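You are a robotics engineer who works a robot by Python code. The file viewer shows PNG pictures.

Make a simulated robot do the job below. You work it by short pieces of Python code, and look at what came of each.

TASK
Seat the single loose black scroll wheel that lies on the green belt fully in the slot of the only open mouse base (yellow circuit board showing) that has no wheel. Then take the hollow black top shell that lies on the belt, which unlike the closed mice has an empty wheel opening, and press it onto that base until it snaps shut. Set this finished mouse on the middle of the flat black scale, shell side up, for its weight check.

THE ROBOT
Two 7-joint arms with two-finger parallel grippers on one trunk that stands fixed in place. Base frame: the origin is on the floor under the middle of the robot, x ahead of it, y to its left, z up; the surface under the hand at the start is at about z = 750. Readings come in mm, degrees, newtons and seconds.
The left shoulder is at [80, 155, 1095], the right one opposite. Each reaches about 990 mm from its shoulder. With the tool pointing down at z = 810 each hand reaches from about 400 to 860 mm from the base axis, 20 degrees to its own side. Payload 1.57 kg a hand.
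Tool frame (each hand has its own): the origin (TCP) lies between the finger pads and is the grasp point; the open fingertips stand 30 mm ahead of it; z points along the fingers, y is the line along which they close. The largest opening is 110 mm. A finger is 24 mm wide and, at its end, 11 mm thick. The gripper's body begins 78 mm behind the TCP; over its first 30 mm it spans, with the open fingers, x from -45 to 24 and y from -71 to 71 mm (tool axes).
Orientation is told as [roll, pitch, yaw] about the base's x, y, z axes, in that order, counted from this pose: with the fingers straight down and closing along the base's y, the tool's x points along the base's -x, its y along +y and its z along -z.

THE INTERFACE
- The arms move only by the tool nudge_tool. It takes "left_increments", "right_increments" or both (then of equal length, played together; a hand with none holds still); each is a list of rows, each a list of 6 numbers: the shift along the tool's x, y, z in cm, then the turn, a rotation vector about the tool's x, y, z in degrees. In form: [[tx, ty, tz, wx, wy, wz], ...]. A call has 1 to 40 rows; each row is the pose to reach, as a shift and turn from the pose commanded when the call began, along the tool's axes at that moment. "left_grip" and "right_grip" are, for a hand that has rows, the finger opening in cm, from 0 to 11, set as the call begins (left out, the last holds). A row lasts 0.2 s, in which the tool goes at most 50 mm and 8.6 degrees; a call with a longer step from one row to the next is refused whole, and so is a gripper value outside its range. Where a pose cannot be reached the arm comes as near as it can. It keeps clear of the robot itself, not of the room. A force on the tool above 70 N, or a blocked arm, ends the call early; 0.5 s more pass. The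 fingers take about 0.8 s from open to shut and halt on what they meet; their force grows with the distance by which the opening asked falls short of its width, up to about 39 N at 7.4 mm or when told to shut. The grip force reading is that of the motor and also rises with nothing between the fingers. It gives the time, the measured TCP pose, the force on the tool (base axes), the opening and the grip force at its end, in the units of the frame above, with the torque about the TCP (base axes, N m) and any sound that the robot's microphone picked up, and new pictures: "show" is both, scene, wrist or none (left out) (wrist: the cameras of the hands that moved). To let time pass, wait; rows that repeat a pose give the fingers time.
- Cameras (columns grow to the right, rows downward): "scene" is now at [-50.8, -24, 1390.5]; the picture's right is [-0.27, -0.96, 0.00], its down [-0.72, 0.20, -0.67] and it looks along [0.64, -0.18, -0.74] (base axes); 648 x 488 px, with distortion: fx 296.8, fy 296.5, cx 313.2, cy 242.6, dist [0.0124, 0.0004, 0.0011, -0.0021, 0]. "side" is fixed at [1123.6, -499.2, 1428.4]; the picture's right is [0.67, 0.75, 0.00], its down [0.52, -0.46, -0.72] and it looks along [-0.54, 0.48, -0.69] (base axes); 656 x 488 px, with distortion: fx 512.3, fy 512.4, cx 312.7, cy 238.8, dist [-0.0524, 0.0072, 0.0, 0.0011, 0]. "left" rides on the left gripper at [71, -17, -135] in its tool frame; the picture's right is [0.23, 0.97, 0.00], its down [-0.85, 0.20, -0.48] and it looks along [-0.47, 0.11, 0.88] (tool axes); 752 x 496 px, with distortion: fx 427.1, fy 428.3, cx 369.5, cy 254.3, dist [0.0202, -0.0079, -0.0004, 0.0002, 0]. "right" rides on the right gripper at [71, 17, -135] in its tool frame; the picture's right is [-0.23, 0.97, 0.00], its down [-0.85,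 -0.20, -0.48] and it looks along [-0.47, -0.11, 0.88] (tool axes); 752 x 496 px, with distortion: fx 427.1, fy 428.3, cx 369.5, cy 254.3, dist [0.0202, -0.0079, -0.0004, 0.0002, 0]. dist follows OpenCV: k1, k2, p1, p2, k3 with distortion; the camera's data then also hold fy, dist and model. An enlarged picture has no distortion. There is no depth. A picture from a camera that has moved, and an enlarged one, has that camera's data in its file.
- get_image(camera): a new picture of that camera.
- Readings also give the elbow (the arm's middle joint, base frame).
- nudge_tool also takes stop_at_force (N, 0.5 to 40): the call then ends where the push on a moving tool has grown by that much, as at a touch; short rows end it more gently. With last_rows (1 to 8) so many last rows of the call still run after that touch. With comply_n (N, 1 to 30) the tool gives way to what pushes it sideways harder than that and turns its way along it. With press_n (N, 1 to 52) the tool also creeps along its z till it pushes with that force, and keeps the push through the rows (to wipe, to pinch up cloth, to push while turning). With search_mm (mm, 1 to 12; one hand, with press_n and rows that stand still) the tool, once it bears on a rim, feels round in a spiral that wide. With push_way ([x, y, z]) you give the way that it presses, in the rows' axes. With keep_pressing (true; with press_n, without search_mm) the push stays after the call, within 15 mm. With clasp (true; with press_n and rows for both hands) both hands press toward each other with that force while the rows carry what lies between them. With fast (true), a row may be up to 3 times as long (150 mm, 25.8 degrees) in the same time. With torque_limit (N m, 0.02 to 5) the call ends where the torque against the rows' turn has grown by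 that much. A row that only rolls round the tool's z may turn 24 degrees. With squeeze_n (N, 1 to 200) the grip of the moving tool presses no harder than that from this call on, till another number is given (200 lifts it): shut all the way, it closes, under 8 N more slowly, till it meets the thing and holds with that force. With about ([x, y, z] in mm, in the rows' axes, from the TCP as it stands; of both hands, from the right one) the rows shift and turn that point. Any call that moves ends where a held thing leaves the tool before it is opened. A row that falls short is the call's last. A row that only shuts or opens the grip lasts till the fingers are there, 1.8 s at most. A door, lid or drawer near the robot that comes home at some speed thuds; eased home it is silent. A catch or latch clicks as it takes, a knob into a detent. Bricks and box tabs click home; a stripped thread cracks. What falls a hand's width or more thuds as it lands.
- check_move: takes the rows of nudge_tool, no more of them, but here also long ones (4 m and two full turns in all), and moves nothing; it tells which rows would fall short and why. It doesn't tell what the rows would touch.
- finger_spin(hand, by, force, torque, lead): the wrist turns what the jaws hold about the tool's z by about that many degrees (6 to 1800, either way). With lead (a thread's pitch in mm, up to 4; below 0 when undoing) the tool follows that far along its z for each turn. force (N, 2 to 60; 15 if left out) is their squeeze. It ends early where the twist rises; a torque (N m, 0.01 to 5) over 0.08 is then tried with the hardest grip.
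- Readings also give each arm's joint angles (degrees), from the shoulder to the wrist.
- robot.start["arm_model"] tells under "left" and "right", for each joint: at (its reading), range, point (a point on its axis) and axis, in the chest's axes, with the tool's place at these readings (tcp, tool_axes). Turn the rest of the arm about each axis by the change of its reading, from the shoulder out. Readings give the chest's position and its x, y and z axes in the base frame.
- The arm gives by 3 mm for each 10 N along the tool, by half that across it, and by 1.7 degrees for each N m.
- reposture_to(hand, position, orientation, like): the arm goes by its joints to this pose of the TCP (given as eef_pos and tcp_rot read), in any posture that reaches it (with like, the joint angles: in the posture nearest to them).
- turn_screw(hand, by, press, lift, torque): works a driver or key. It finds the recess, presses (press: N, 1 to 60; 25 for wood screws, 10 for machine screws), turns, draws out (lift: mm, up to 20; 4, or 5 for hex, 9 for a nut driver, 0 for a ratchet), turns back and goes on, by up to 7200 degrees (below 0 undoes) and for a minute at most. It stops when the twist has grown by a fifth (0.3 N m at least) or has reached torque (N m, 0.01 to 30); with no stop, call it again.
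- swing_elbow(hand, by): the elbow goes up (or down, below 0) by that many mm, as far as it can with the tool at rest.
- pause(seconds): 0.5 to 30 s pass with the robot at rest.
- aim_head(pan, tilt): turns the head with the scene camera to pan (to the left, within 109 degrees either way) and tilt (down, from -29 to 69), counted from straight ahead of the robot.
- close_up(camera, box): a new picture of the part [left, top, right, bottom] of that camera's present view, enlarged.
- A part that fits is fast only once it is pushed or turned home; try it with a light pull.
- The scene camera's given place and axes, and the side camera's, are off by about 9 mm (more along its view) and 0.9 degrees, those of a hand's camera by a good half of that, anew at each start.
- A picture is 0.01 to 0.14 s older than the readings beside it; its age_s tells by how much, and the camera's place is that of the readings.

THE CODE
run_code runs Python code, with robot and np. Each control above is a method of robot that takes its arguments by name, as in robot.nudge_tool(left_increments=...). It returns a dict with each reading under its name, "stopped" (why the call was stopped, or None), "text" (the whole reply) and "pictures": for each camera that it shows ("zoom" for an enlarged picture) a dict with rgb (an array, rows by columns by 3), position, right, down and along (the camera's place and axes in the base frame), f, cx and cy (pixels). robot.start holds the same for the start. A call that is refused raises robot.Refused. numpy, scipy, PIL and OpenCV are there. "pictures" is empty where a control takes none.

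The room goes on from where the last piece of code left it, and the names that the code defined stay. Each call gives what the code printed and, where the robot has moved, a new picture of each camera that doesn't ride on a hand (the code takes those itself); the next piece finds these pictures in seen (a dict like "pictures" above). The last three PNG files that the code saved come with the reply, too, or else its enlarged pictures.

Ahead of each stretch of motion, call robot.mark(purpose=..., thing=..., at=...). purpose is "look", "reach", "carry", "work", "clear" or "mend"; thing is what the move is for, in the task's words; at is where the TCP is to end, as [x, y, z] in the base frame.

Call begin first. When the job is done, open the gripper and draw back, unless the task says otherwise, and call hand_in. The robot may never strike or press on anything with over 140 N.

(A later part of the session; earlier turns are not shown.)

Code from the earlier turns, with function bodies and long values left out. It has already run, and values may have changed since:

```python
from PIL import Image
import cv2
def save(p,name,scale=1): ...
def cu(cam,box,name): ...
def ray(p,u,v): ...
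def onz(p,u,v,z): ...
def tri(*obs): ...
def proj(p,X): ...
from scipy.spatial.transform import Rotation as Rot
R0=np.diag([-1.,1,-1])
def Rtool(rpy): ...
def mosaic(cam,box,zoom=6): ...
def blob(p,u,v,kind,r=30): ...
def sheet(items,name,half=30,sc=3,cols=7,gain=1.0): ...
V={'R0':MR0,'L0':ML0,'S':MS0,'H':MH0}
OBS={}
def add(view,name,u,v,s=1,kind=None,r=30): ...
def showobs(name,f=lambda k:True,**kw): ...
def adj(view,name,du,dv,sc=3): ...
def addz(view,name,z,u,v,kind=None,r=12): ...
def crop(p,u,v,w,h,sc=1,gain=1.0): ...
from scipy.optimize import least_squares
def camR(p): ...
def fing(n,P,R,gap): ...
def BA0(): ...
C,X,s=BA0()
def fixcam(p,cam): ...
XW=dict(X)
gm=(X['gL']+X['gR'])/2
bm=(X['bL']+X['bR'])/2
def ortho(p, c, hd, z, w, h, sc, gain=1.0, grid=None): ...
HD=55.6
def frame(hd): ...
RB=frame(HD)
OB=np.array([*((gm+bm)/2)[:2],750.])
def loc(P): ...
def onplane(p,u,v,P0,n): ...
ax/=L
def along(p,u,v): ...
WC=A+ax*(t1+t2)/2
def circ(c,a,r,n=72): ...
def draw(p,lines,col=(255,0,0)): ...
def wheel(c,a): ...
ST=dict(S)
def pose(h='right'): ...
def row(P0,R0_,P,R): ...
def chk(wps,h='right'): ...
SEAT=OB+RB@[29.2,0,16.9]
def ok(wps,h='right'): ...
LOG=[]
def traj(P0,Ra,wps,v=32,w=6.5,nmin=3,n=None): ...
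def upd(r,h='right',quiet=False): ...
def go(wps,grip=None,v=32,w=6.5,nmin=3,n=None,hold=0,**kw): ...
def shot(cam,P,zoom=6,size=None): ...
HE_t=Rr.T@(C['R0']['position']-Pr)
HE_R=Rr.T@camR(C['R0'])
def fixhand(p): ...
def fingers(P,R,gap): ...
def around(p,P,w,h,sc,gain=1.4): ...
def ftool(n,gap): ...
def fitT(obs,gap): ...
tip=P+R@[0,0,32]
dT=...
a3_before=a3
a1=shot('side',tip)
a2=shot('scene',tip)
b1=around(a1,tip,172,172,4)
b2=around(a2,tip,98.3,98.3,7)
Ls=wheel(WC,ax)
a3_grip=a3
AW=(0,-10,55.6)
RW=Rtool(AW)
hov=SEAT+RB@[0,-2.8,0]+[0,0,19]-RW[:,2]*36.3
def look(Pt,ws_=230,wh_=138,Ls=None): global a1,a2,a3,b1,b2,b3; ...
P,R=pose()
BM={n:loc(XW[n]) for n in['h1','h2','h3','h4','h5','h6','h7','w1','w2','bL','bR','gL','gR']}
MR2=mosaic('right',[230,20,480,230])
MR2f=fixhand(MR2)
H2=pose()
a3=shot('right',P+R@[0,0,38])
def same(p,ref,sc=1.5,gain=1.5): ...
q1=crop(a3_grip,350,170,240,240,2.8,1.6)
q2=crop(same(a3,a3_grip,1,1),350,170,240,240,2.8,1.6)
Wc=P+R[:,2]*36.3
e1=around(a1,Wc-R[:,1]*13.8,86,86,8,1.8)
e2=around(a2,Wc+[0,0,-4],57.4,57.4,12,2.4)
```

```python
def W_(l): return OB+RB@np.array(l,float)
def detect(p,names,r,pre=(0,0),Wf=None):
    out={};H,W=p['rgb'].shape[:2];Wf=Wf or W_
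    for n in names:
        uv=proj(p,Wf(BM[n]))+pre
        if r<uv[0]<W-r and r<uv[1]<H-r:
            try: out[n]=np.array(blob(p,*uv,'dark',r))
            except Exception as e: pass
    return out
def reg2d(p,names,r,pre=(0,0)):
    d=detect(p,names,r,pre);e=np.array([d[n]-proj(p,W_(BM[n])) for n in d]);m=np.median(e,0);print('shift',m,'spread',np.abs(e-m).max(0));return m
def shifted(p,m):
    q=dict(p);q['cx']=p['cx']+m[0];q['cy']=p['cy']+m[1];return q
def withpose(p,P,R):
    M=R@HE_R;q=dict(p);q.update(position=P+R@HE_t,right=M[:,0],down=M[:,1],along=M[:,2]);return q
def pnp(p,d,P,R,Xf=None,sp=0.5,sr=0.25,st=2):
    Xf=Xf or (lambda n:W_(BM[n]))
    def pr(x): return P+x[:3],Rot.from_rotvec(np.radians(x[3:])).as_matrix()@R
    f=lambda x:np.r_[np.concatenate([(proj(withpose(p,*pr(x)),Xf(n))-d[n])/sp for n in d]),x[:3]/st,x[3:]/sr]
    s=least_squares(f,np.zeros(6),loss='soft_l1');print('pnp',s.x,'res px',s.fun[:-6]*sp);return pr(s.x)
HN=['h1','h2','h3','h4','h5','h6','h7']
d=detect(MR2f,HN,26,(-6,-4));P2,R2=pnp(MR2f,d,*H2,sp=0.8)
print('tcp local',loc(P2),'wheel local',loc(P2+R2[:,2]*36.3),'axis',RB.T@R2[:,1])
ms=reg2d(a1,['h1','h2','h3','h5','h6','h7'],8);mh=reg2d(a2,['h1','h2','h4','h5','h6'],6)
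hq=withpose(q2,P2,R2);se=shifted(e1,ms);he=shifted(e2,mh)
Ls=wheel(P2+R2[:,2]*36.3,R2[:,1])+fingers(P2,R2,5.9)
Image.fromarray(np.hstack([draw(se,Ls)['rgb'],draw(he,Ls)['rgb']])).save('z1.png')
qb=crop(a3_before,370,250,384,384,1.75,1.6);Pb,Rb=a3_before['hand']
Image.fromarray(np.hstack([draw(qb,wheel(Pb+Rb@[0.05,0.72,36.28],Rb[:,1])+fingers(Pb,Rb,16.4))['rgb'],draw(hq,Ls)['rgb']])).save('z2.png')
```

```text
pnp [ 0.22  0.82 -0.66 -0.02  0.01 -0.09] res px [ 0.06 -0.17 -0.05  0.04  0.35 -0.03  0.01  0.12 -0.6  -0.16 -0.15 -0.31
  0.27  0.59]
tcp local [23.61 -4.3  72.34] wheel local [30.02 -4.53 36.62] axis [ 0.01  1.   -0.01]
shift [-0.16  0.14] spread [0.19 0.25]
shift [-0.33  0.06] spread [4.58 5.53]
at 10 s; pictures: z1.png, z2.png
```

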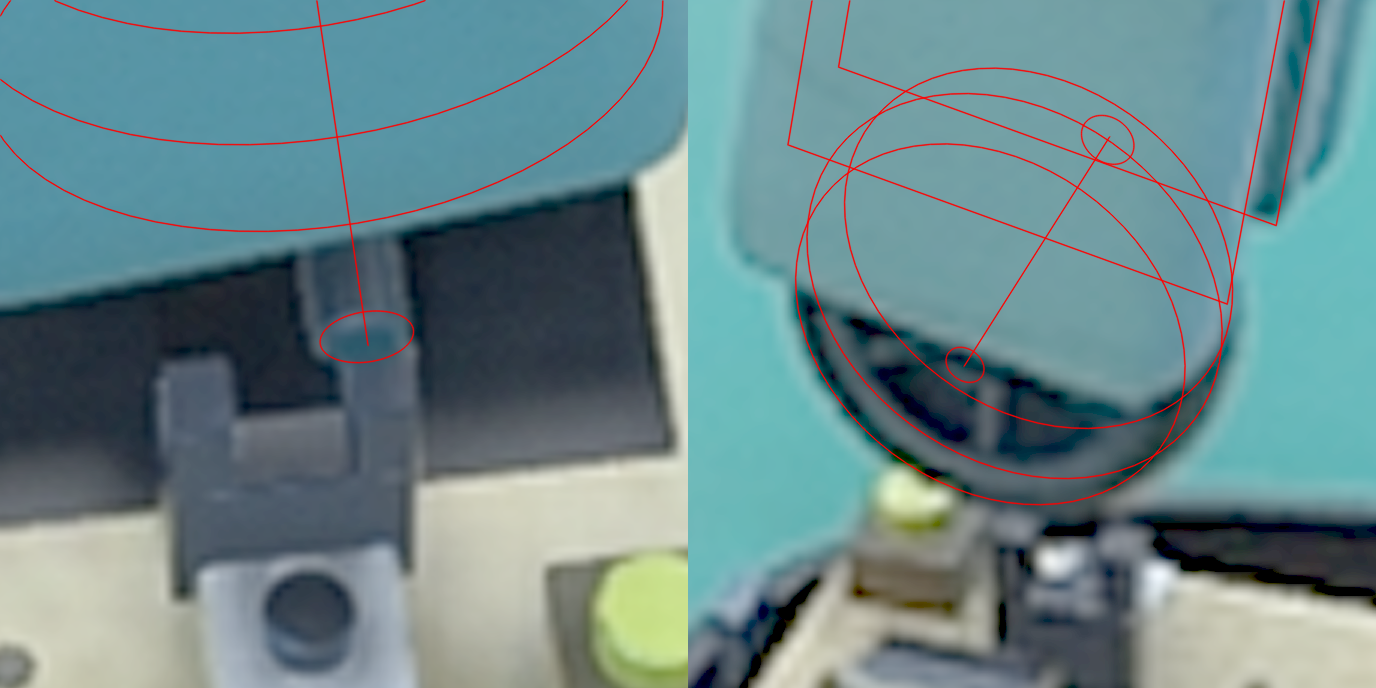

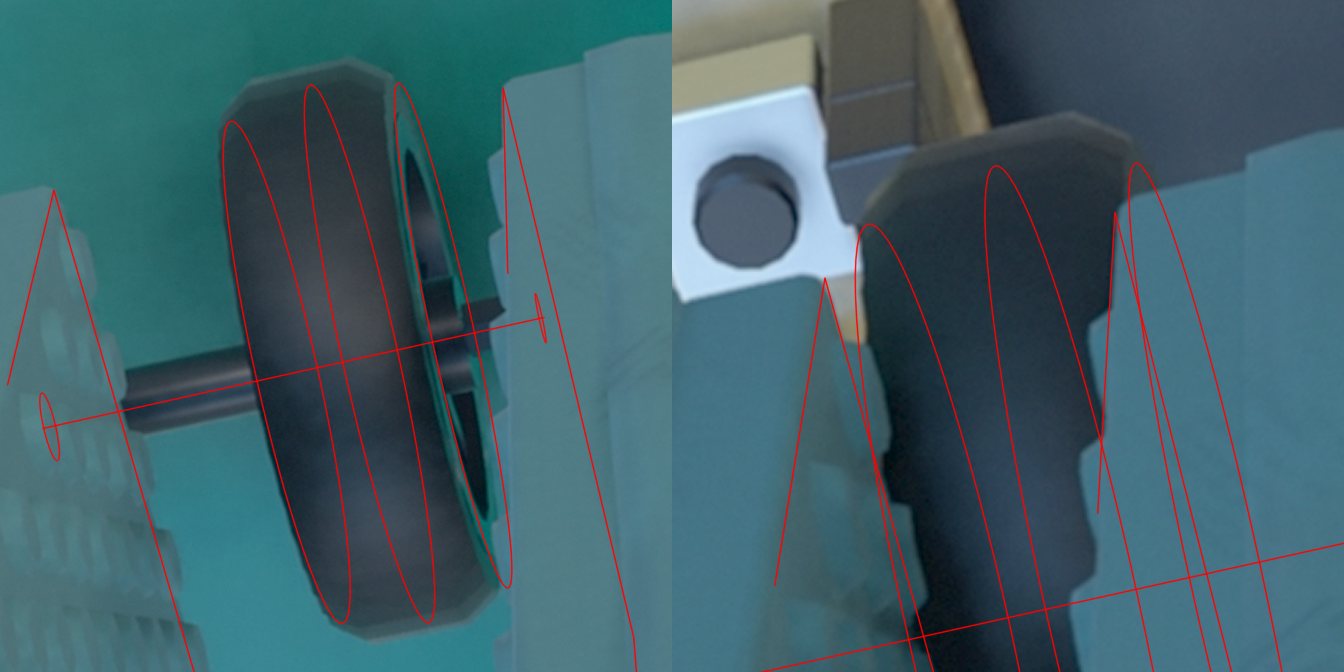

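```python
def wheel(c,a): return [circ(c-3.45*a,a,10.6),circ(c+3.45*a,a,10.6),circ(c,a,11.5),circ(c-13.5*a,a,1.45),circ(c+7.0*a,a,1),[c-13.8*a,c+7.15*a]]
m2=withpose(MR2f,P2,R2)
for n,u,v in[('slot',626,668),('slot',760,636),('enc foot in',785,711),('fork foot in',641,759),('fork foot out',613,765)]: print(n,loc(onz(m2,u/.9,v/.9,759.83)))
print('axis deg',np.degrees(RB.T@R2[:,1]))
WT=R2.T@(W_([29.77,-4.45,36.6])-P2);print('wheel in tool',WT)
def setpose(P,R):
    ST['right_eef_pos']=list(P);ST['right_tcp_rot']=list(Rot.from_matrix(R@R0.T).as_euler('xyz',degrees=True))
setpose(P2,R2)
tgt=W_([29.2,-2.85,21.4])-RW@WT
robot.mark(purpose='carry',thing='scroll wheel into the slot of the open mouse base',at=[float(x) for x in tgt])
r=go([(tgt+[0,0,8],AW),(tgt,AW)],v=3,stop_at_force=3)
def meas(Wl,pre=(0,0),names=HN):
    global Pm,Rm,a1,a2,a3,se,he,hq
    P,R=pose()
    a3=shot('right',W_([16,0,10]),zoom=3)
    d=detect(a3,names,16,pre);Pm,Rm=pnp(a3,d,P,R,sp=0.4)
    c=Pm+Rm@WT;print('wheel local',loc(c),'axis',np.degrees(RB.T@Rm[:,1]))
    a1=shot('side',c);a2=shot('scene',c)
    ms=reg2d(a1,['h1','h2','h3','h5','h6','h7'],8);mh=reg2d(a2,['h1','h2','h4'],6)
    Ls=wheel(c,Rm[:,1])
    se=around(a1,c-Rm[:,1]*12,114.7,114.7,6,1.8);he=around(a2,c,68.8,68.8,10,2.0)
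    Image.fromarray(np.hstack([draw(se,Ls[3:4])['rgb'],draw(he,Ls[1:3]+Ls[4:5])['rgb']])).save('z1.png')
    hq=withpose(shot('right',c),Pm,Rm);hq=around(hq,W_([23,0,17]),500,330,2.2,1.6);save(draw(hq,Ls),'z2.png')
meas(None)
```

```text
slot [17.18 -7.08  9.83]
slot [17.19  4.56  9.83]
enc foot in [24.32  5.08  9.83]
fork foot in [25.6  -8.05  9.83]
fork foot out [ 25.55 -10.55   9.83]
axis deg [ 0.35 57.29 -0.3 ]
wheel in tool [ 0.25  0.08 36.27]
time: 11.8
right_eef_pos: [824.4, -230.7, 806.7]
right_tcp_rot: [0.4, -10.1, 55.7]
right_ft_force: [-0.3, -0.5, -0.1]
right_torque: [0.01, 0.04, -0.02]
right_finger_gap: 5.5
right_grasp_force: 16.4
right_joint angles: [14.8, 76.2, 19.2, 35.7, -20.1, 64.4, -59.2]
right_elbow: [461.5, -250.4, 1138.2]
right joints allow a turn about the tool's z of: [240.0, -120.0]
pnp [-1.35  0.91  0.48 -0.37 -0.04  0.  ] res px [  0.77   3.68  -0.1   -0.41  -0.33  -6.07   1.86  -0.17 -17.02   3.06
  -8.59  -1.43   0.94   4.22]
wheel local [27.24  1.54 21.39] axis [-0.17 57.3   0.15]
shift [-0.03 -1.1 ] spread [5.73 6.68]
shift [-0.29  0.45] spread [4.45 3.78]
at 12 s; pictures: scene, side, z1.png, z2.png
```

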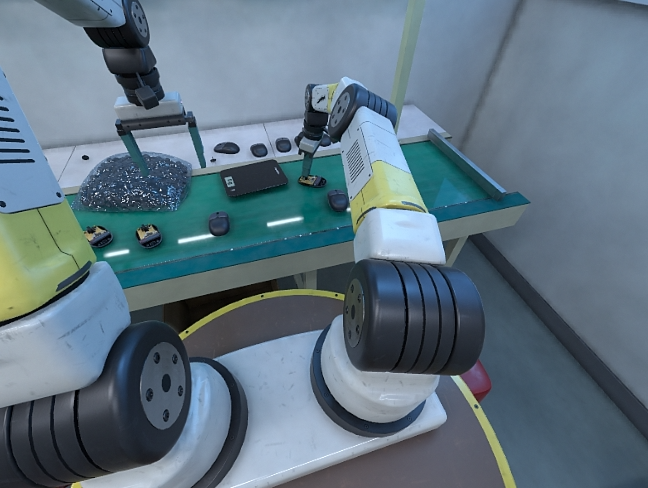

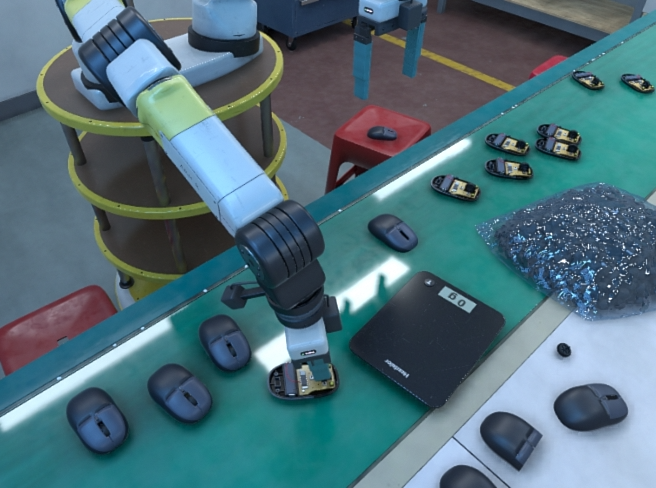

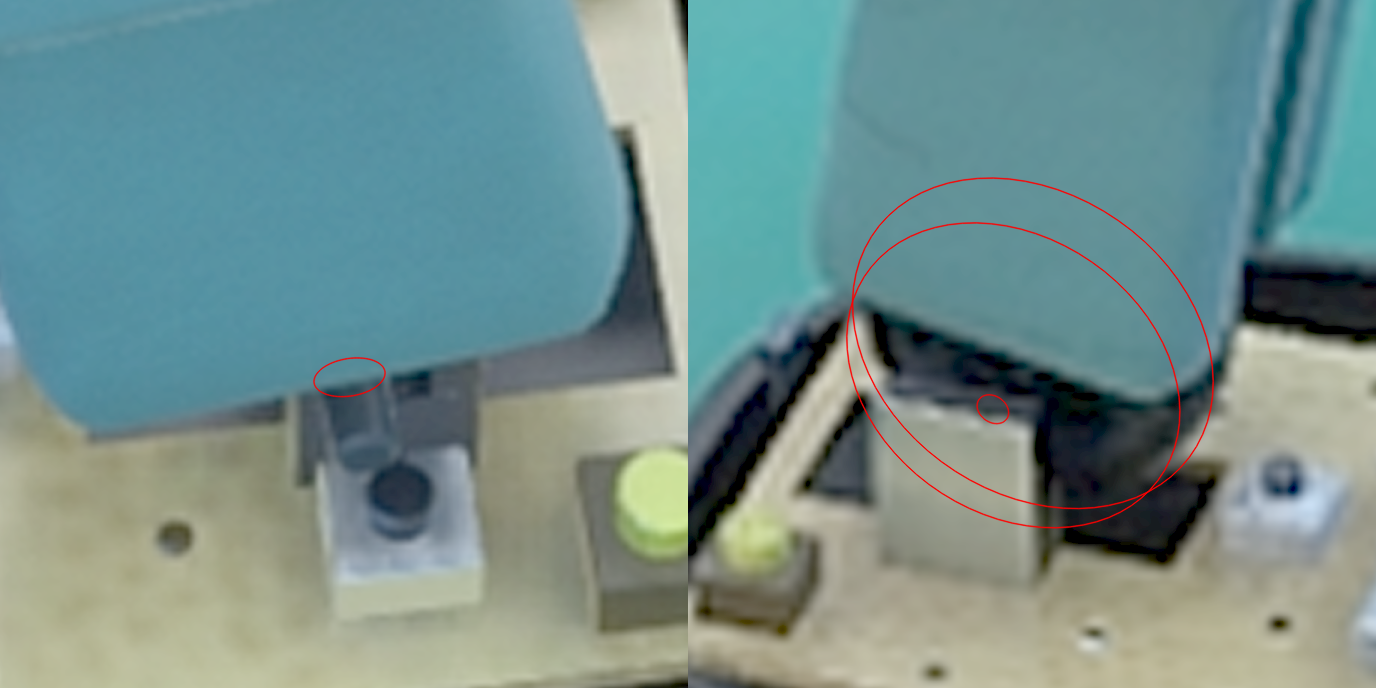

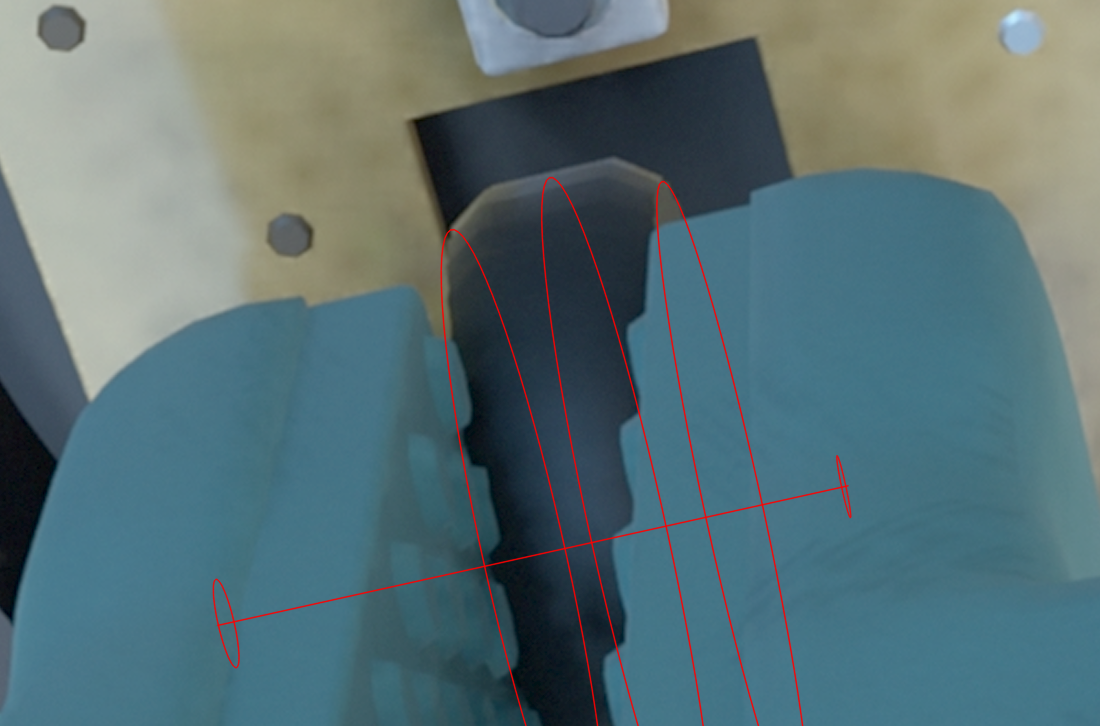

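```python
def cands(p,rpx):
    g=cv2.GaussianBlur(p['rgb'].astype(np.float32)[...,:2].mean(2),(0,0),0.6)
    k=int(rpx*4)|1;bg=cv2.morphologyEx(g,cv2.MORPH_CLOSE,cv2.getStructuringElement(cv2.MORPH_ELLIPSE,(k,k)))
    s=(bg-g)/(bg+8);n,lab,st,ce=cv2.connectedComponentsWithStats(((s>0.2)&(bg>55)).astype(np.uint8))
    A=np.pi*rpx**2
    return np.array([ce[i] for i in range(1,n) if 0.3*A<st[i,4]<2.2*A and max(st[i,2],st[i,3])<3.4*rpx+1])
def detect(p,names,r=None,pre=None,Wf=None,maxs=8):
    Wf=Wf or W_
    pp={n:proj(p,Wf(BM[n])) for n in names};ppm=p['f']/((Wf(BM[names[0]])-p['position'])@p['along'])
    c=cands(p,0.8*ppm);best={}
    for n in names:
        for q in c:
            sh=q-pp[n]
            if np.linalg.norm(sh)>maxs*ppm: continue
            m={}
            for k in names:
                e=np.linalg.norm(c-pp[k]-sh,axis=1)
                if e.min()<0.7*ppm: m[k]=c[e.argmin()]
            if len(m)>len(best): best=m
    return best
def reg2d(p,names,r=None,pre=None):
    d=detect(p,names,maxs=3)
    if not d: print('no holes');return np.zeros(2)
    e=np.array([d[n]-proj(p,W_(BM[n])) for n in d]);m=np.median(e,0);print(list(d),'shift',m,'spread',np.abs(e-m).max(0));return m
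setpose(tgt,RW)
meas(None)
```

```text
pnp [-1.4  -1.48  0.46  0.01  0.11 -0.47] res px [-0.04  0.02 -0.03 -0.03  0.26  0.07  0.09  0.08 -0.25 -0.09 -0.09 -0.21
  0.05  0.13]
wheel local [27.16 -2.52 21.85] axis [ 0.47 57.29  0.1 ]
['h2', 'h3', 'h5', 'h6', 'h7'] shift [ 0.2 -1.5] spread [0.92 0.72]
['h1', 'h2', 'h4'] shift [-0.29  0.12] spread [0.36 0.24]
at 12 s; pictures: z1.png, z2.png
```

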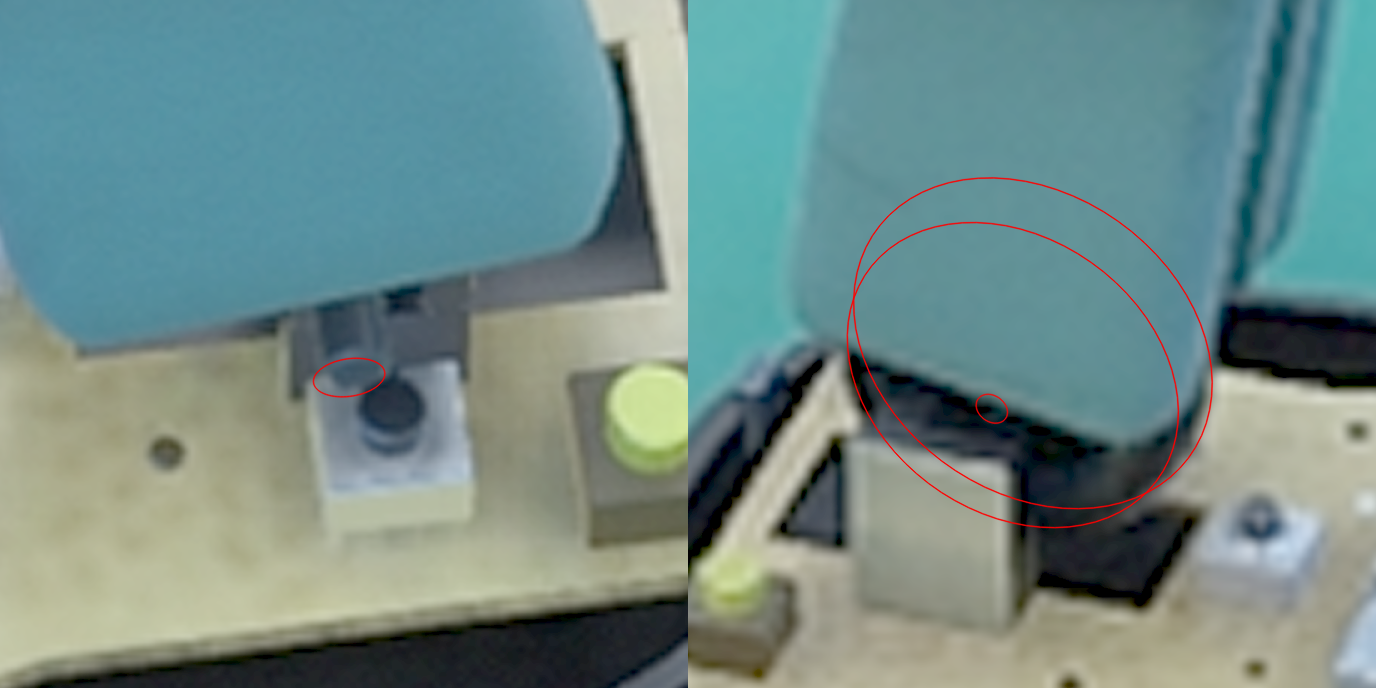

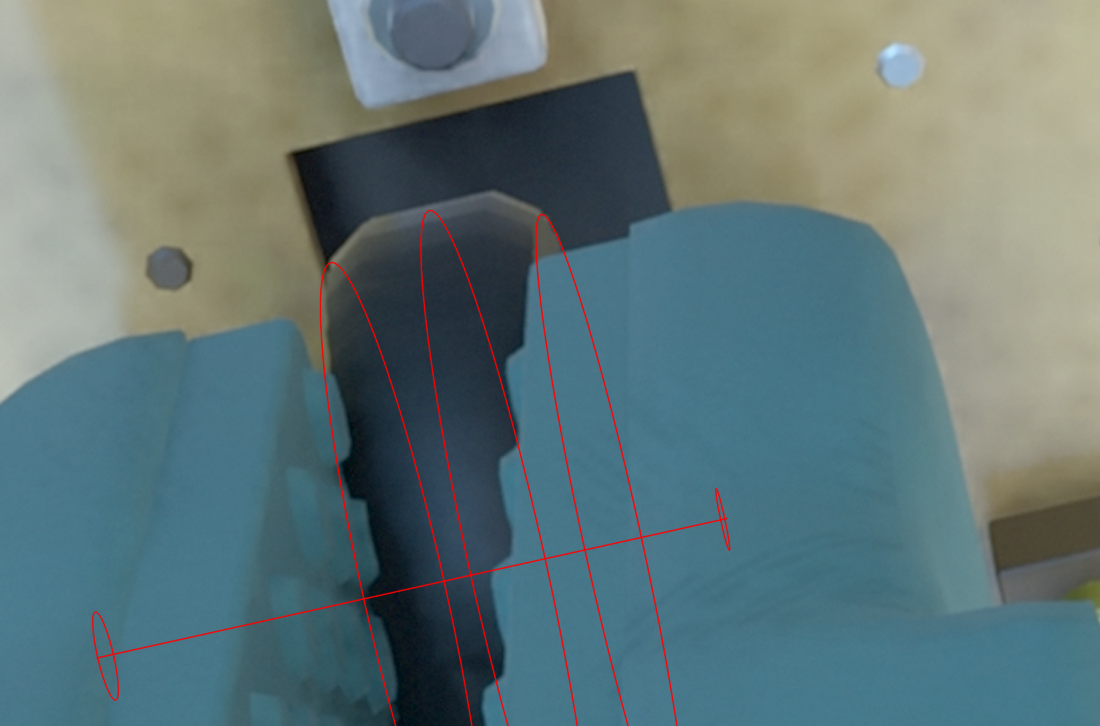

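```python
def basepose(p,names=HN):
    d=detect(p,names,maxs=8);d={n:np.array(blob(p,*d[n],'dark',7)) for n in d}
    f=lambda x:np.concatenate([proj(p,OB+RB@[x[0],x[1],0]+frame(HD+x[2])@BM[n])-d[n] for n in d])
    s=least_squares(f,np.zeros(3),loss='soft_l1',f_scale=0.3);print('base moved',s.x,list(d),np.abs(s.fun).max().round(2));return s.x
basepose(a1)
def step(dl,n=3,rot=(0,0,0),**kw):
    v=Rm.T@(RB@np.array(dl,float));w=Rm.T@(RB@np.array(rot,float))
    rows=[[float(x) for x in list(v*k/n/10)+list(w*k/n)] for k in range(1,n+1)]
    r=upd(robot.nudge_tool(right_increments=rows,**kw));setpose(Pm+RB@np.array(dl,float),Rtool(r['right_tcp_rot']));return r
robot.mark(purpose='carry',thing='scroll wheel into the slot of the open mouse base',at=[float(x) for x in Pm+RB@[1.8,-0.3,-1.0]])
r=step([1.8,-0.3,-1.0])
meas(None);basepose(a1)
```

```text
base moved [0.03 0.36 0.57] ['h2', 'h3', 'h5', 'h6', 'h7'] 0.4
time: 12.7
right_eef_pos: [826.4, -228.7, 807.6]
right_tcp_rot: [0.4, -10.1, 55.8]
right_ft_force: [0.1, 0.1, -0.4]
right_torque: [-0.02, -0.04, -0.01]
right_finger_gap: 5.5
right_grasp_force: 16.2
right_joint angles: [14.4, 77.0, 19.2, 34.1, -20.1, 65.2, -59.3]
right_elbow: [462.5, -248.2, 1135.3]
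right joints allow a turn about the tool's z of: [240.0, -120.0]
pnp [ 1.22  0.24  0.25 -0.08  0.03 -0.86] res px [ 0.09 -0.05  0.04  0.04  0.21  0.01 -0.07 -0.01 -0.32 -0.02 -0.14 -0.27
  0.11  0.31]
wheel local [29.89 -3.53 21.11] axis [ 0.59 57.29  0.37]
['h2', 'h3', 'h5', 'h6', 'h7'] shift [ 0.59 -2.61] spread [1.42 1.04]
['h1', 'h2', 'h4'] shift [-0.49  0.62] spread [0.32 0.49]
base moved [0.08 0.63 0.86] ['h2', 'h3', 'h5', 'h6', 'h7'] 0.24
at 13 s; pictures: scene, side, z1.png, z2.png
```

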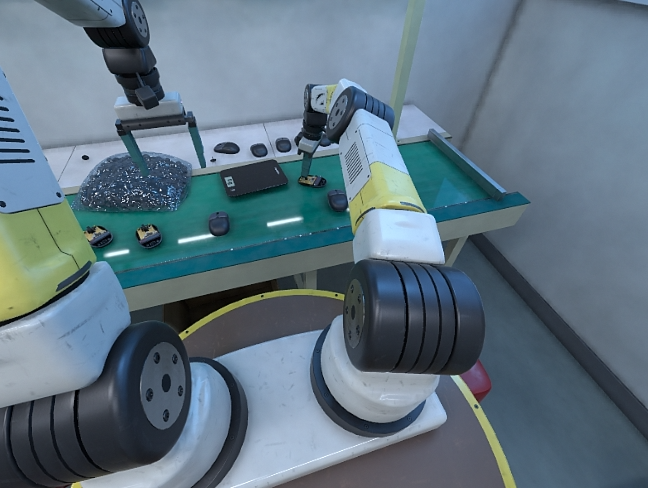

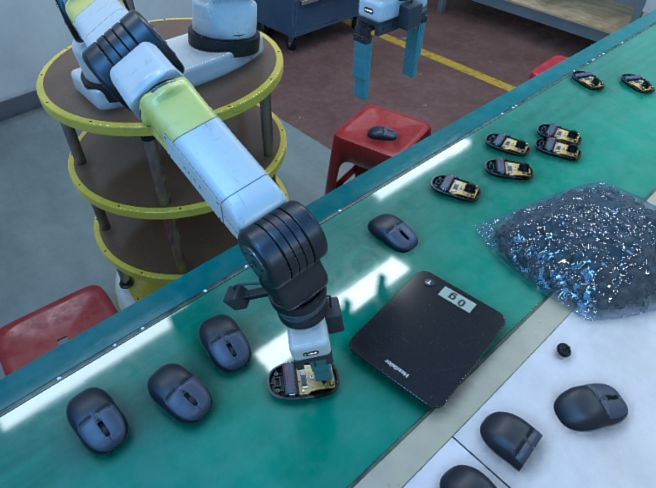

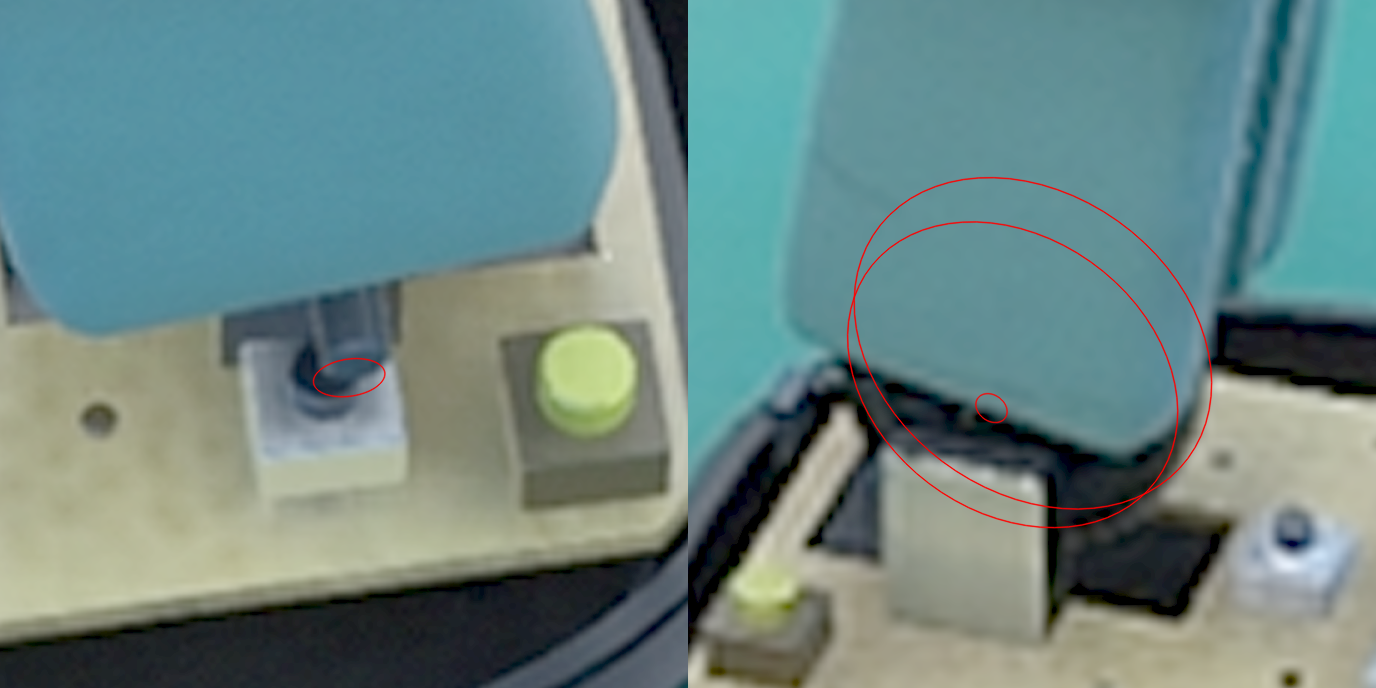

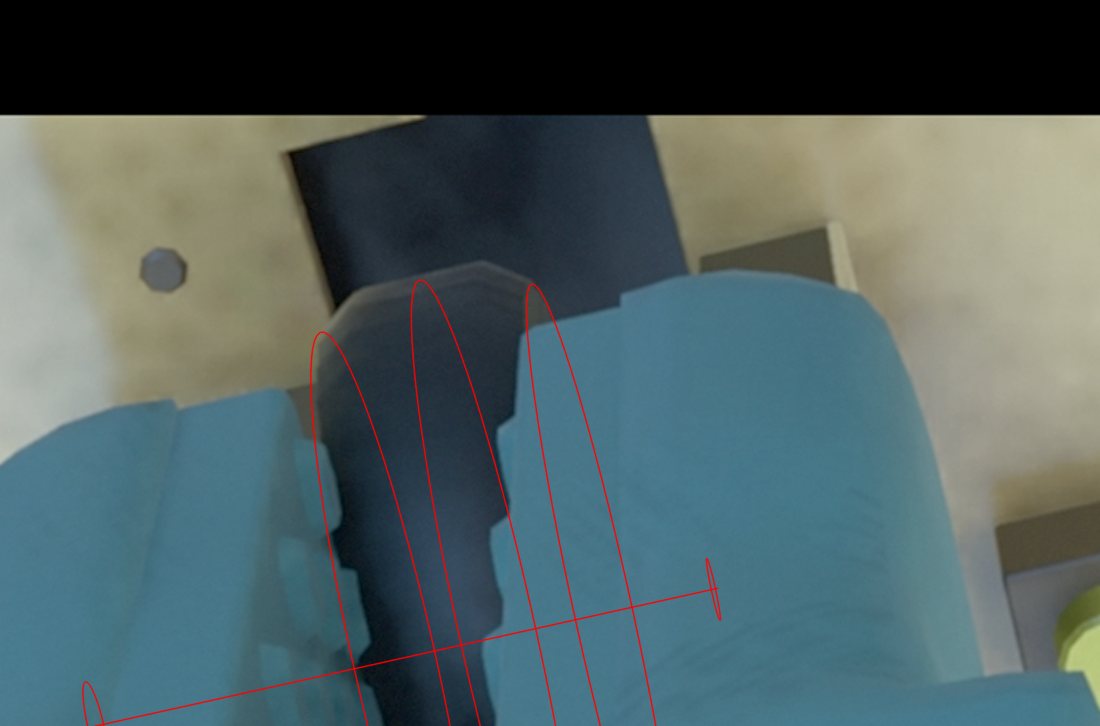

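```python
def rebase(x):
    global OB,RB,HD,Pm,Rm
    lp=loc(Pm);lR=RB.T@Rm
    OB=OB+RB@[x[0],x[1],0];HD=HD+x[2];RB=frame(HD);Pm=W_(lp);Rm=RB@lR;setpose(Pm,Rm)
rebase(basepose(a1))
def steps(dls,**kw):
    rows=[[float(x) for x in list(Rm.T@(RB@np.array(d,float))/10)+[0,0,0]] for d in dls]
    r=upd(robot.nudge_tool(right_increments=rows,**kw));return r
robot.mark(purpose='carry',thing='scroll wheel into the slot of the open mouse base',at=[float(x) for x in Pm+RB@[-0.4,0.5,-4.3]])
r=steps([(-0.25,0.3,-0.4),(-0.4,0.5,-1.0),(-0.4,0.5,-1.8),(-0.4,0.5,-2.6),(-0.4,0.5,-3.4),(-0.4,0.5,-4.0),(-0.4,0.5,-4.3)],stop_at_force=4)
def meas2(names=HN):
    global Pm,Rm,a1,a2,a3,se,he,hq
    rd=pose()
    a1=shot('side',W_([20,0,15]));rebase(basepose(a1));setpose(*rd)
    a3=shot('right',W_([16,0,10]),zoom=3)
    d=detect(a3,names);print(list(d));Pm,Rm=pnp(a3,d,*rd,sp=0.4)
    c=Pm+Rm@WT;print('wheel local',loc(c),'axis',np.degrees(RB.T@Rm[:,1]));setpose(Pm,Rm)
    a2=shot('scene',c);a2=shifted(a2,reg2d(a2,['h1','h2','h4']))
    Ls=wheel(c,Rm[:,1])
    se=around(a1,c-Rm[:,1]*12,114.7,114.7,6,1.8);he=around(a2,c,68.8,68.8,10,2.0)
    Image.fromarray(np.hstack([draw(se,Ls[3:4])['rgb'],draw(he,Ls[1:3]+Ls[4:5])['rgb']])).save('z1.png')
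    hq=shot('right',W_([23,0,17]));hq=around(hq,W_([23,0,17]),500,330,2.2,1.6);save(draw(hq,Ls),'z2.png')
meas2()
```

```text
base moved [0.08 0.63 0.86] ['h2', 'h3', 'h5', 'h6', 'h7'] 0.24
time: 14.2
right_eef_pos: [826.3, -228.4, 807.6]
right_tcp_rot: [0.4, -10.1, 55.7]
right_ft_force: [0.0, -0.6, 1.5]
right_torque: [-0.01, 0.0, 0.04]
right_finger_gap: 5.5
right_grasp_force: 16.2
right_joint angles: [14.4, 77.0, 19.1, 34.1, -20.1, 65.1, -59.3]
right_elbow: [462.5, -248.2, 1135.3]
right joints allow a turn about the tool's z of: [240.0, -120.0]
stopped in row 5 (right hand): the force on the tool changed by as much as was asked; the commanded pose now lies on the row's line, as far along as the tool got
base moved [ 0.14 -0.12  0.12] ['h2', 'h3', 'h5', 'h6', 'h7'] 0.27
['h1', 'h2', 'h3', 'h4', 'h5', 'h6', 'h7']
pnp [ 1.48 -1.07 -0.57 -0.15 -0.06  0.11] res px [-0.02 -0.06 -0.02 -0.01  0.22  0.08  0.07 -0.14 -0.37  0.04 -0.18 -0.17
  0.19  0.27]
wheel local [30.02 -3.13 21.27] axis [ 0.69 57.29  0.26]
['h1', 'h2', 'h4'] shift [-0.39  0.04] spread [0.11 0.04]
at 14 s; pictures: scene, side, z1.png, z2.png
```

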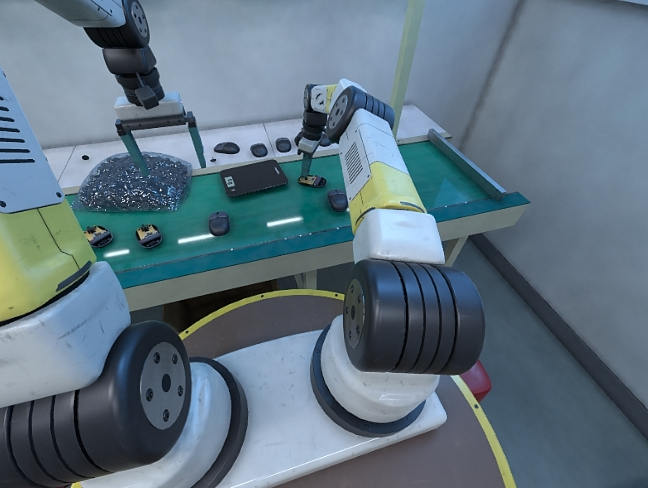

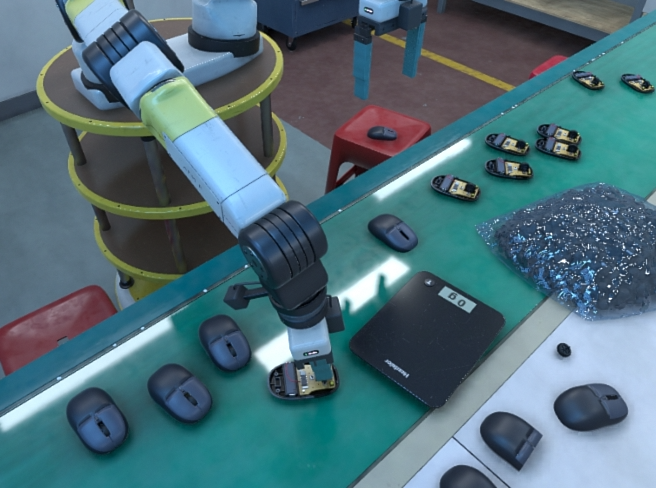

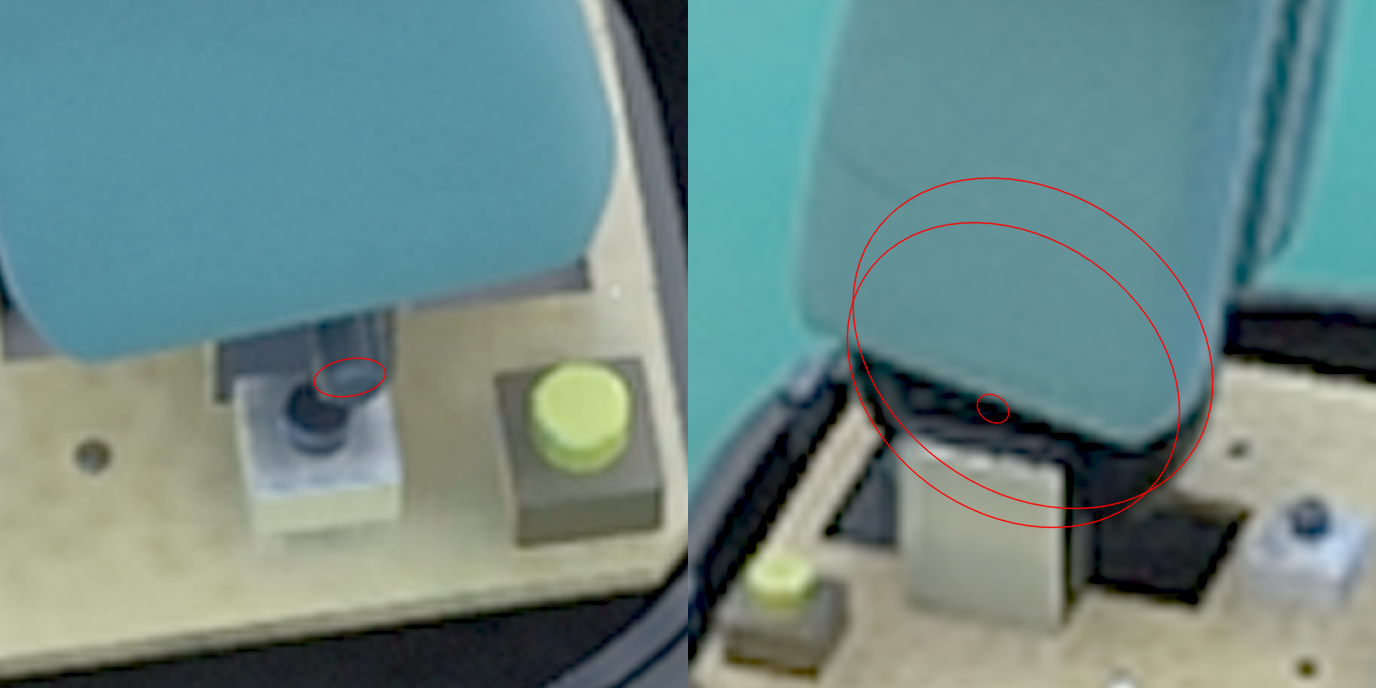

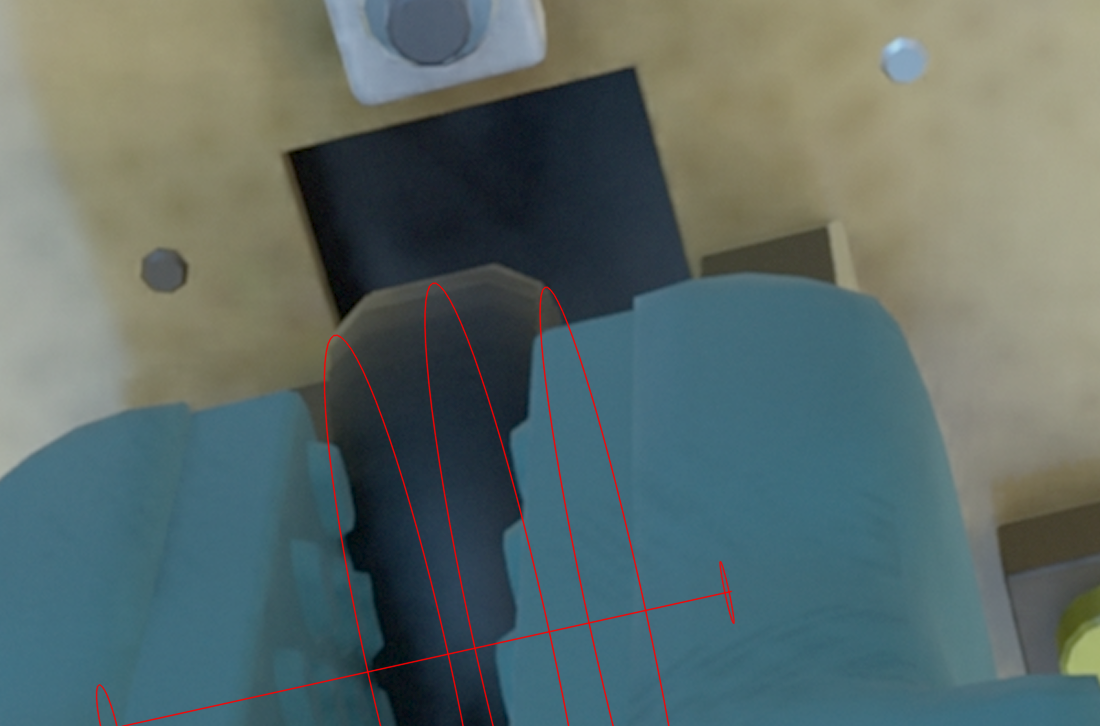

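```python
OB0=np.array([*((gm+bm)/2)[:2],750.]);RB0=frame(55.6);loc0=lambda P:RB0.T@(P-OB0)
qq=withpose(q2,P2,R2)
for n,u,v in[('step',831-672,99),('step',916-672,81),('top',830-672,164),('top',915-672,147)]:
    print(n,loc0(onplane(qq,u,v,OB0+RB0@[25.55,0,0],RB0[:,0])))
for n,u,v in[('edge top',925-672,30),('edge top',962-672,135),('edge bottom',958-672,30),('edge bottom',990-672,128)]:
    print(n,loc0(onz(qq,u,v,759.83)))
print(loc(onz(hq,283,152,759.83)),loc(onz(hq,334,322,759.83)),loc(onz(hq,637,68,759.83)),loc(onz(hq,701,257,759.83)))
print('axle tip on y plane',loc(onplane(se,351,378,W_([0,-3.13-13.7,0]),RB[:,1])))
for l in LOG[-4:]: print(l['right_joint angles'],l['right_eef_pos'],l['right_ft_force'],l['right_torque'],l['chest position'],l['chest axes'])
print(LOG[-1]['text'])
sv=np.mean([shot('side',W_([29,-10,17]))['rgb'].astype(float) for _ in range(3)],0);p=shot('side',W_([29,-10,17]));p['rgb']=sv.astype(np.uint8)
def box(x0,x1,y0,y1,z): return [W_(q) for q in[(x0,y0,z),(x1,y0,z),(x1,y1,z),(x0,y1,z),(x0,y0,z)]]
q=around(p,W_([29,-12,17]),56,56,12,2.0)
Image.fromarray(np.hstack([q['rgb'],draw(q,[box(25.5,27.6,-10.5,-8,19.2),box(30.8,32.9,-10.5,-8,19.2)]+wheel(Pm+Rm@WT,Rm[:,1])[3:])['rgb']])).save('z1.png')
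```

```text
step [ 25.55 -10.4   15.33]
step [25.55 -8.   15.44]
top [ 25.55 -10.38  19.05]
top [25.55 -8.02 19.21]
edge top [26.89 -8.11  9.83]
edge top [30.29 -7.95  9.83]
edge bottom [27.12 -7.22  9.83]
edge bottom [30.27 -7.13  9.83]
[17.15 -7.2   9.83] [23.46 -7.26  9.83] [17.26  4.58  9.83] [24.31  5.02  9.83]
axle tip on y plane [ 29.9  -16.83  21.47]
[14.6, 74.7, 19.2, 36.3, -20.2, 64.5, -58.4] [828.8, -231.9, 823.0] [0.6, 0.1, 0.7] [0.0, 0.0, 0.0] [84.1, 0.6, 1095.0] [[1.0, 0.0, -0.004], [0.0, 1.0, 0.0003], [0.004, -0.0003, 1.0]]
[14.8, 76.2, 19.2, 35.7, -20.1, 64.4, -59.2] [824.4, -230.7, 806.7] [-0.3, -0.5, -0.1] [0.01, 0.04, -0.02] [84.1, 0.5, 1094.9] [[1.0, 0.0, -0.004], [0.0, 1.0, 0.0004], [0.004, -0.0004, 1.0]]
[14.4, 77.0, 19.2, 34.1, -20.1, 65.2, -59.3] [826.4, -228.7, 807.6] [0.1, 0.1, -0.4] [-0.02, -0.04, -0.01] [84.1, 0.5, 1094.9] [[1.0, 0.0, -0.0041], [0.0, 1.0, 0.0003], [0.0041, -0.0003, 1.0]]
[14.4, 77.0, 19.1, 34.1, -20.1, 65.1, -59.3] [826.3, -228.4, 807.6] [0.0, -0.6, 1.5] [-0.01, 0.0, 0.04] [84.0, 0.6, 1095.0] [[1.0, 0.0001, -0.004], [-0.0001, 1.0, 0.0003], [0.004, -0.0003, 1.0]]
time: 14.2
left_eef_pos: [591.5, 131.9, 1044.1]
left_tcp_rot: [0.1, 0.2, 0.0]
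left_ft_force: [-0.1, 1.2, 0.5]
left_torque: [0.01, -0.01, -0.01]
left_finger_gap: 110.0
left_grasp_force: 0.0
left_joint angles: [-6.2, 24.1, -0.2, 98.3, -10.6, 58.9, 11.6]
left_elbow: [273.6, 190.6, 1435.7]
right_eef_pos: [826.3, -228.4, 807.6]
right_tcp_rot: [0.4, -10.1, 55.7]
right_ft_force: [0.0, -0.6, 1.5]
right_torque: [-0.01, 0.0, 0.04]
right_finger_gap: 5.5
right_grasp_force: 16.2
right_joint angles: [14.4, 77.0, 19.1, 34.1, -20.1, 65.1, -59.3]
right_elbow: [462.5, -248.2, 1135.3]
right joints allow a turn about the tool's z of: [240.0, -120.0]
chest position: [84.0, 0.6, 1095.0]
chest axes: [[1.0, 0.0001, -0.004], [-0.0001, 1.0, 0.0003], [0.004, -0.0003, 1.0]]
head pan, tilt: [-15.5, 47.9]
stopped in row 5 (right hand): the force on the tool changed by as much as was asked; the commanded pose now lies on the row's line, as far along as the tool got
at 14 s; pictures: z1.png
```

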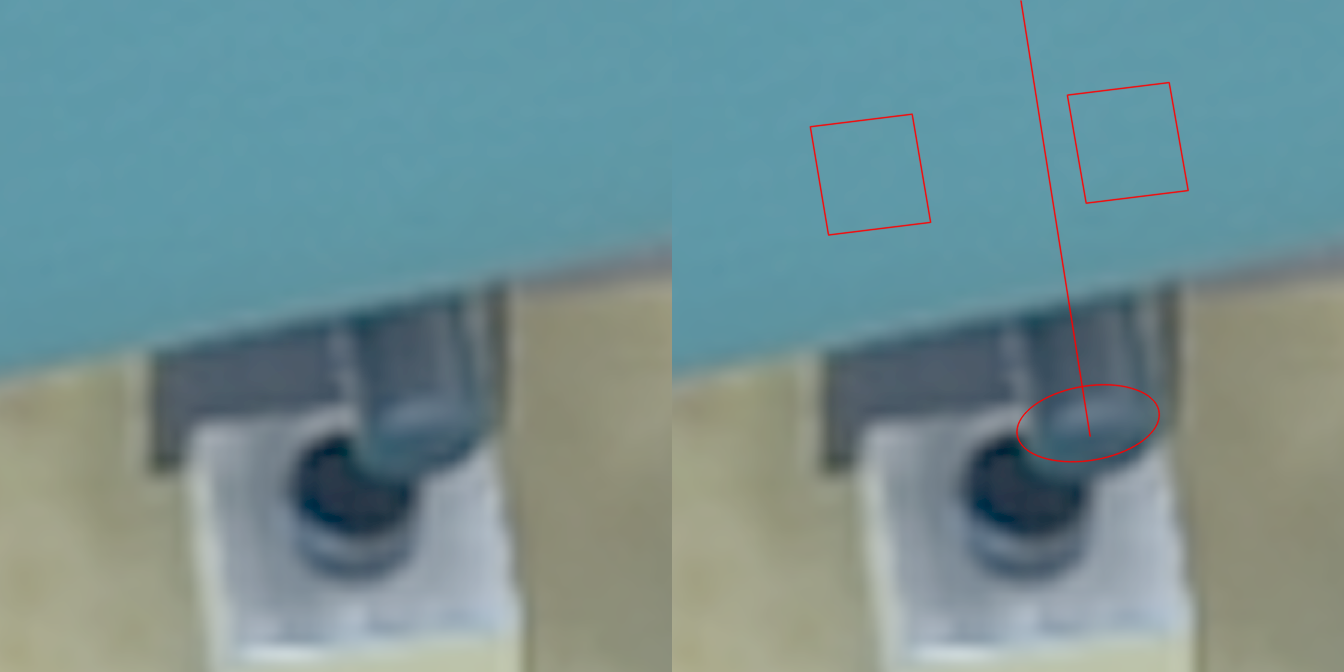

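```python
robot.mark(purpose='carry',thing='scroll wheel into the slot of the open mouse base',at=[float(x) for x in Pm+RB@[-0.7,0.6,0]])
r=steps([(-0.35,0.3,0.0),(-0.7,0.6,0.0)])
meas2()
```

```text
time: 14.8
right_eef_pos: [827.3, -230.2, 806.1]
right_tcp_rot: [0.3, -10.2, 55.8]
right_ft_force: [0.0, -0.1, -0.5]
right_torque: [0.01, 0.04, 0.02]
right_finger_gap: 5.5
right_grasp_force: 16.3
right_joint angles: [14.5, 76.6, 19.1, 35.0, -20.1, 64.6, -59.1]
right_elbow: [463.6, -249.7, 1136.1]
right joints allow a turn about the tool's z of: [240.0, -120.0]
base moved [0.01 0.05 0.06] ['h2', 'h3', 'h5', 'h6', 'h7'] 0.36
['h1', 'h2', 'h3', 'h4', 'h5', 'h6', 'h7']
pnp [-0.17  1.13  0.82 -0.14  0.02 -0.04] res px [ 0.07  0.   -0.02 -0.08  0.41  0.08 -0.09 -0.04 -0.15 -0.03 -0.12 -0.21
 -0.02  0.3 ]
wheel local [30.04 -2.48 21.17] axis [ 0.82 57.29  0.23]
['h1', 'h2', 'h4'] shift [-0.38 -0.01] spread [0.1  0.16]
at 15 s; pictures: scene, side, z1.png, z2.png
```

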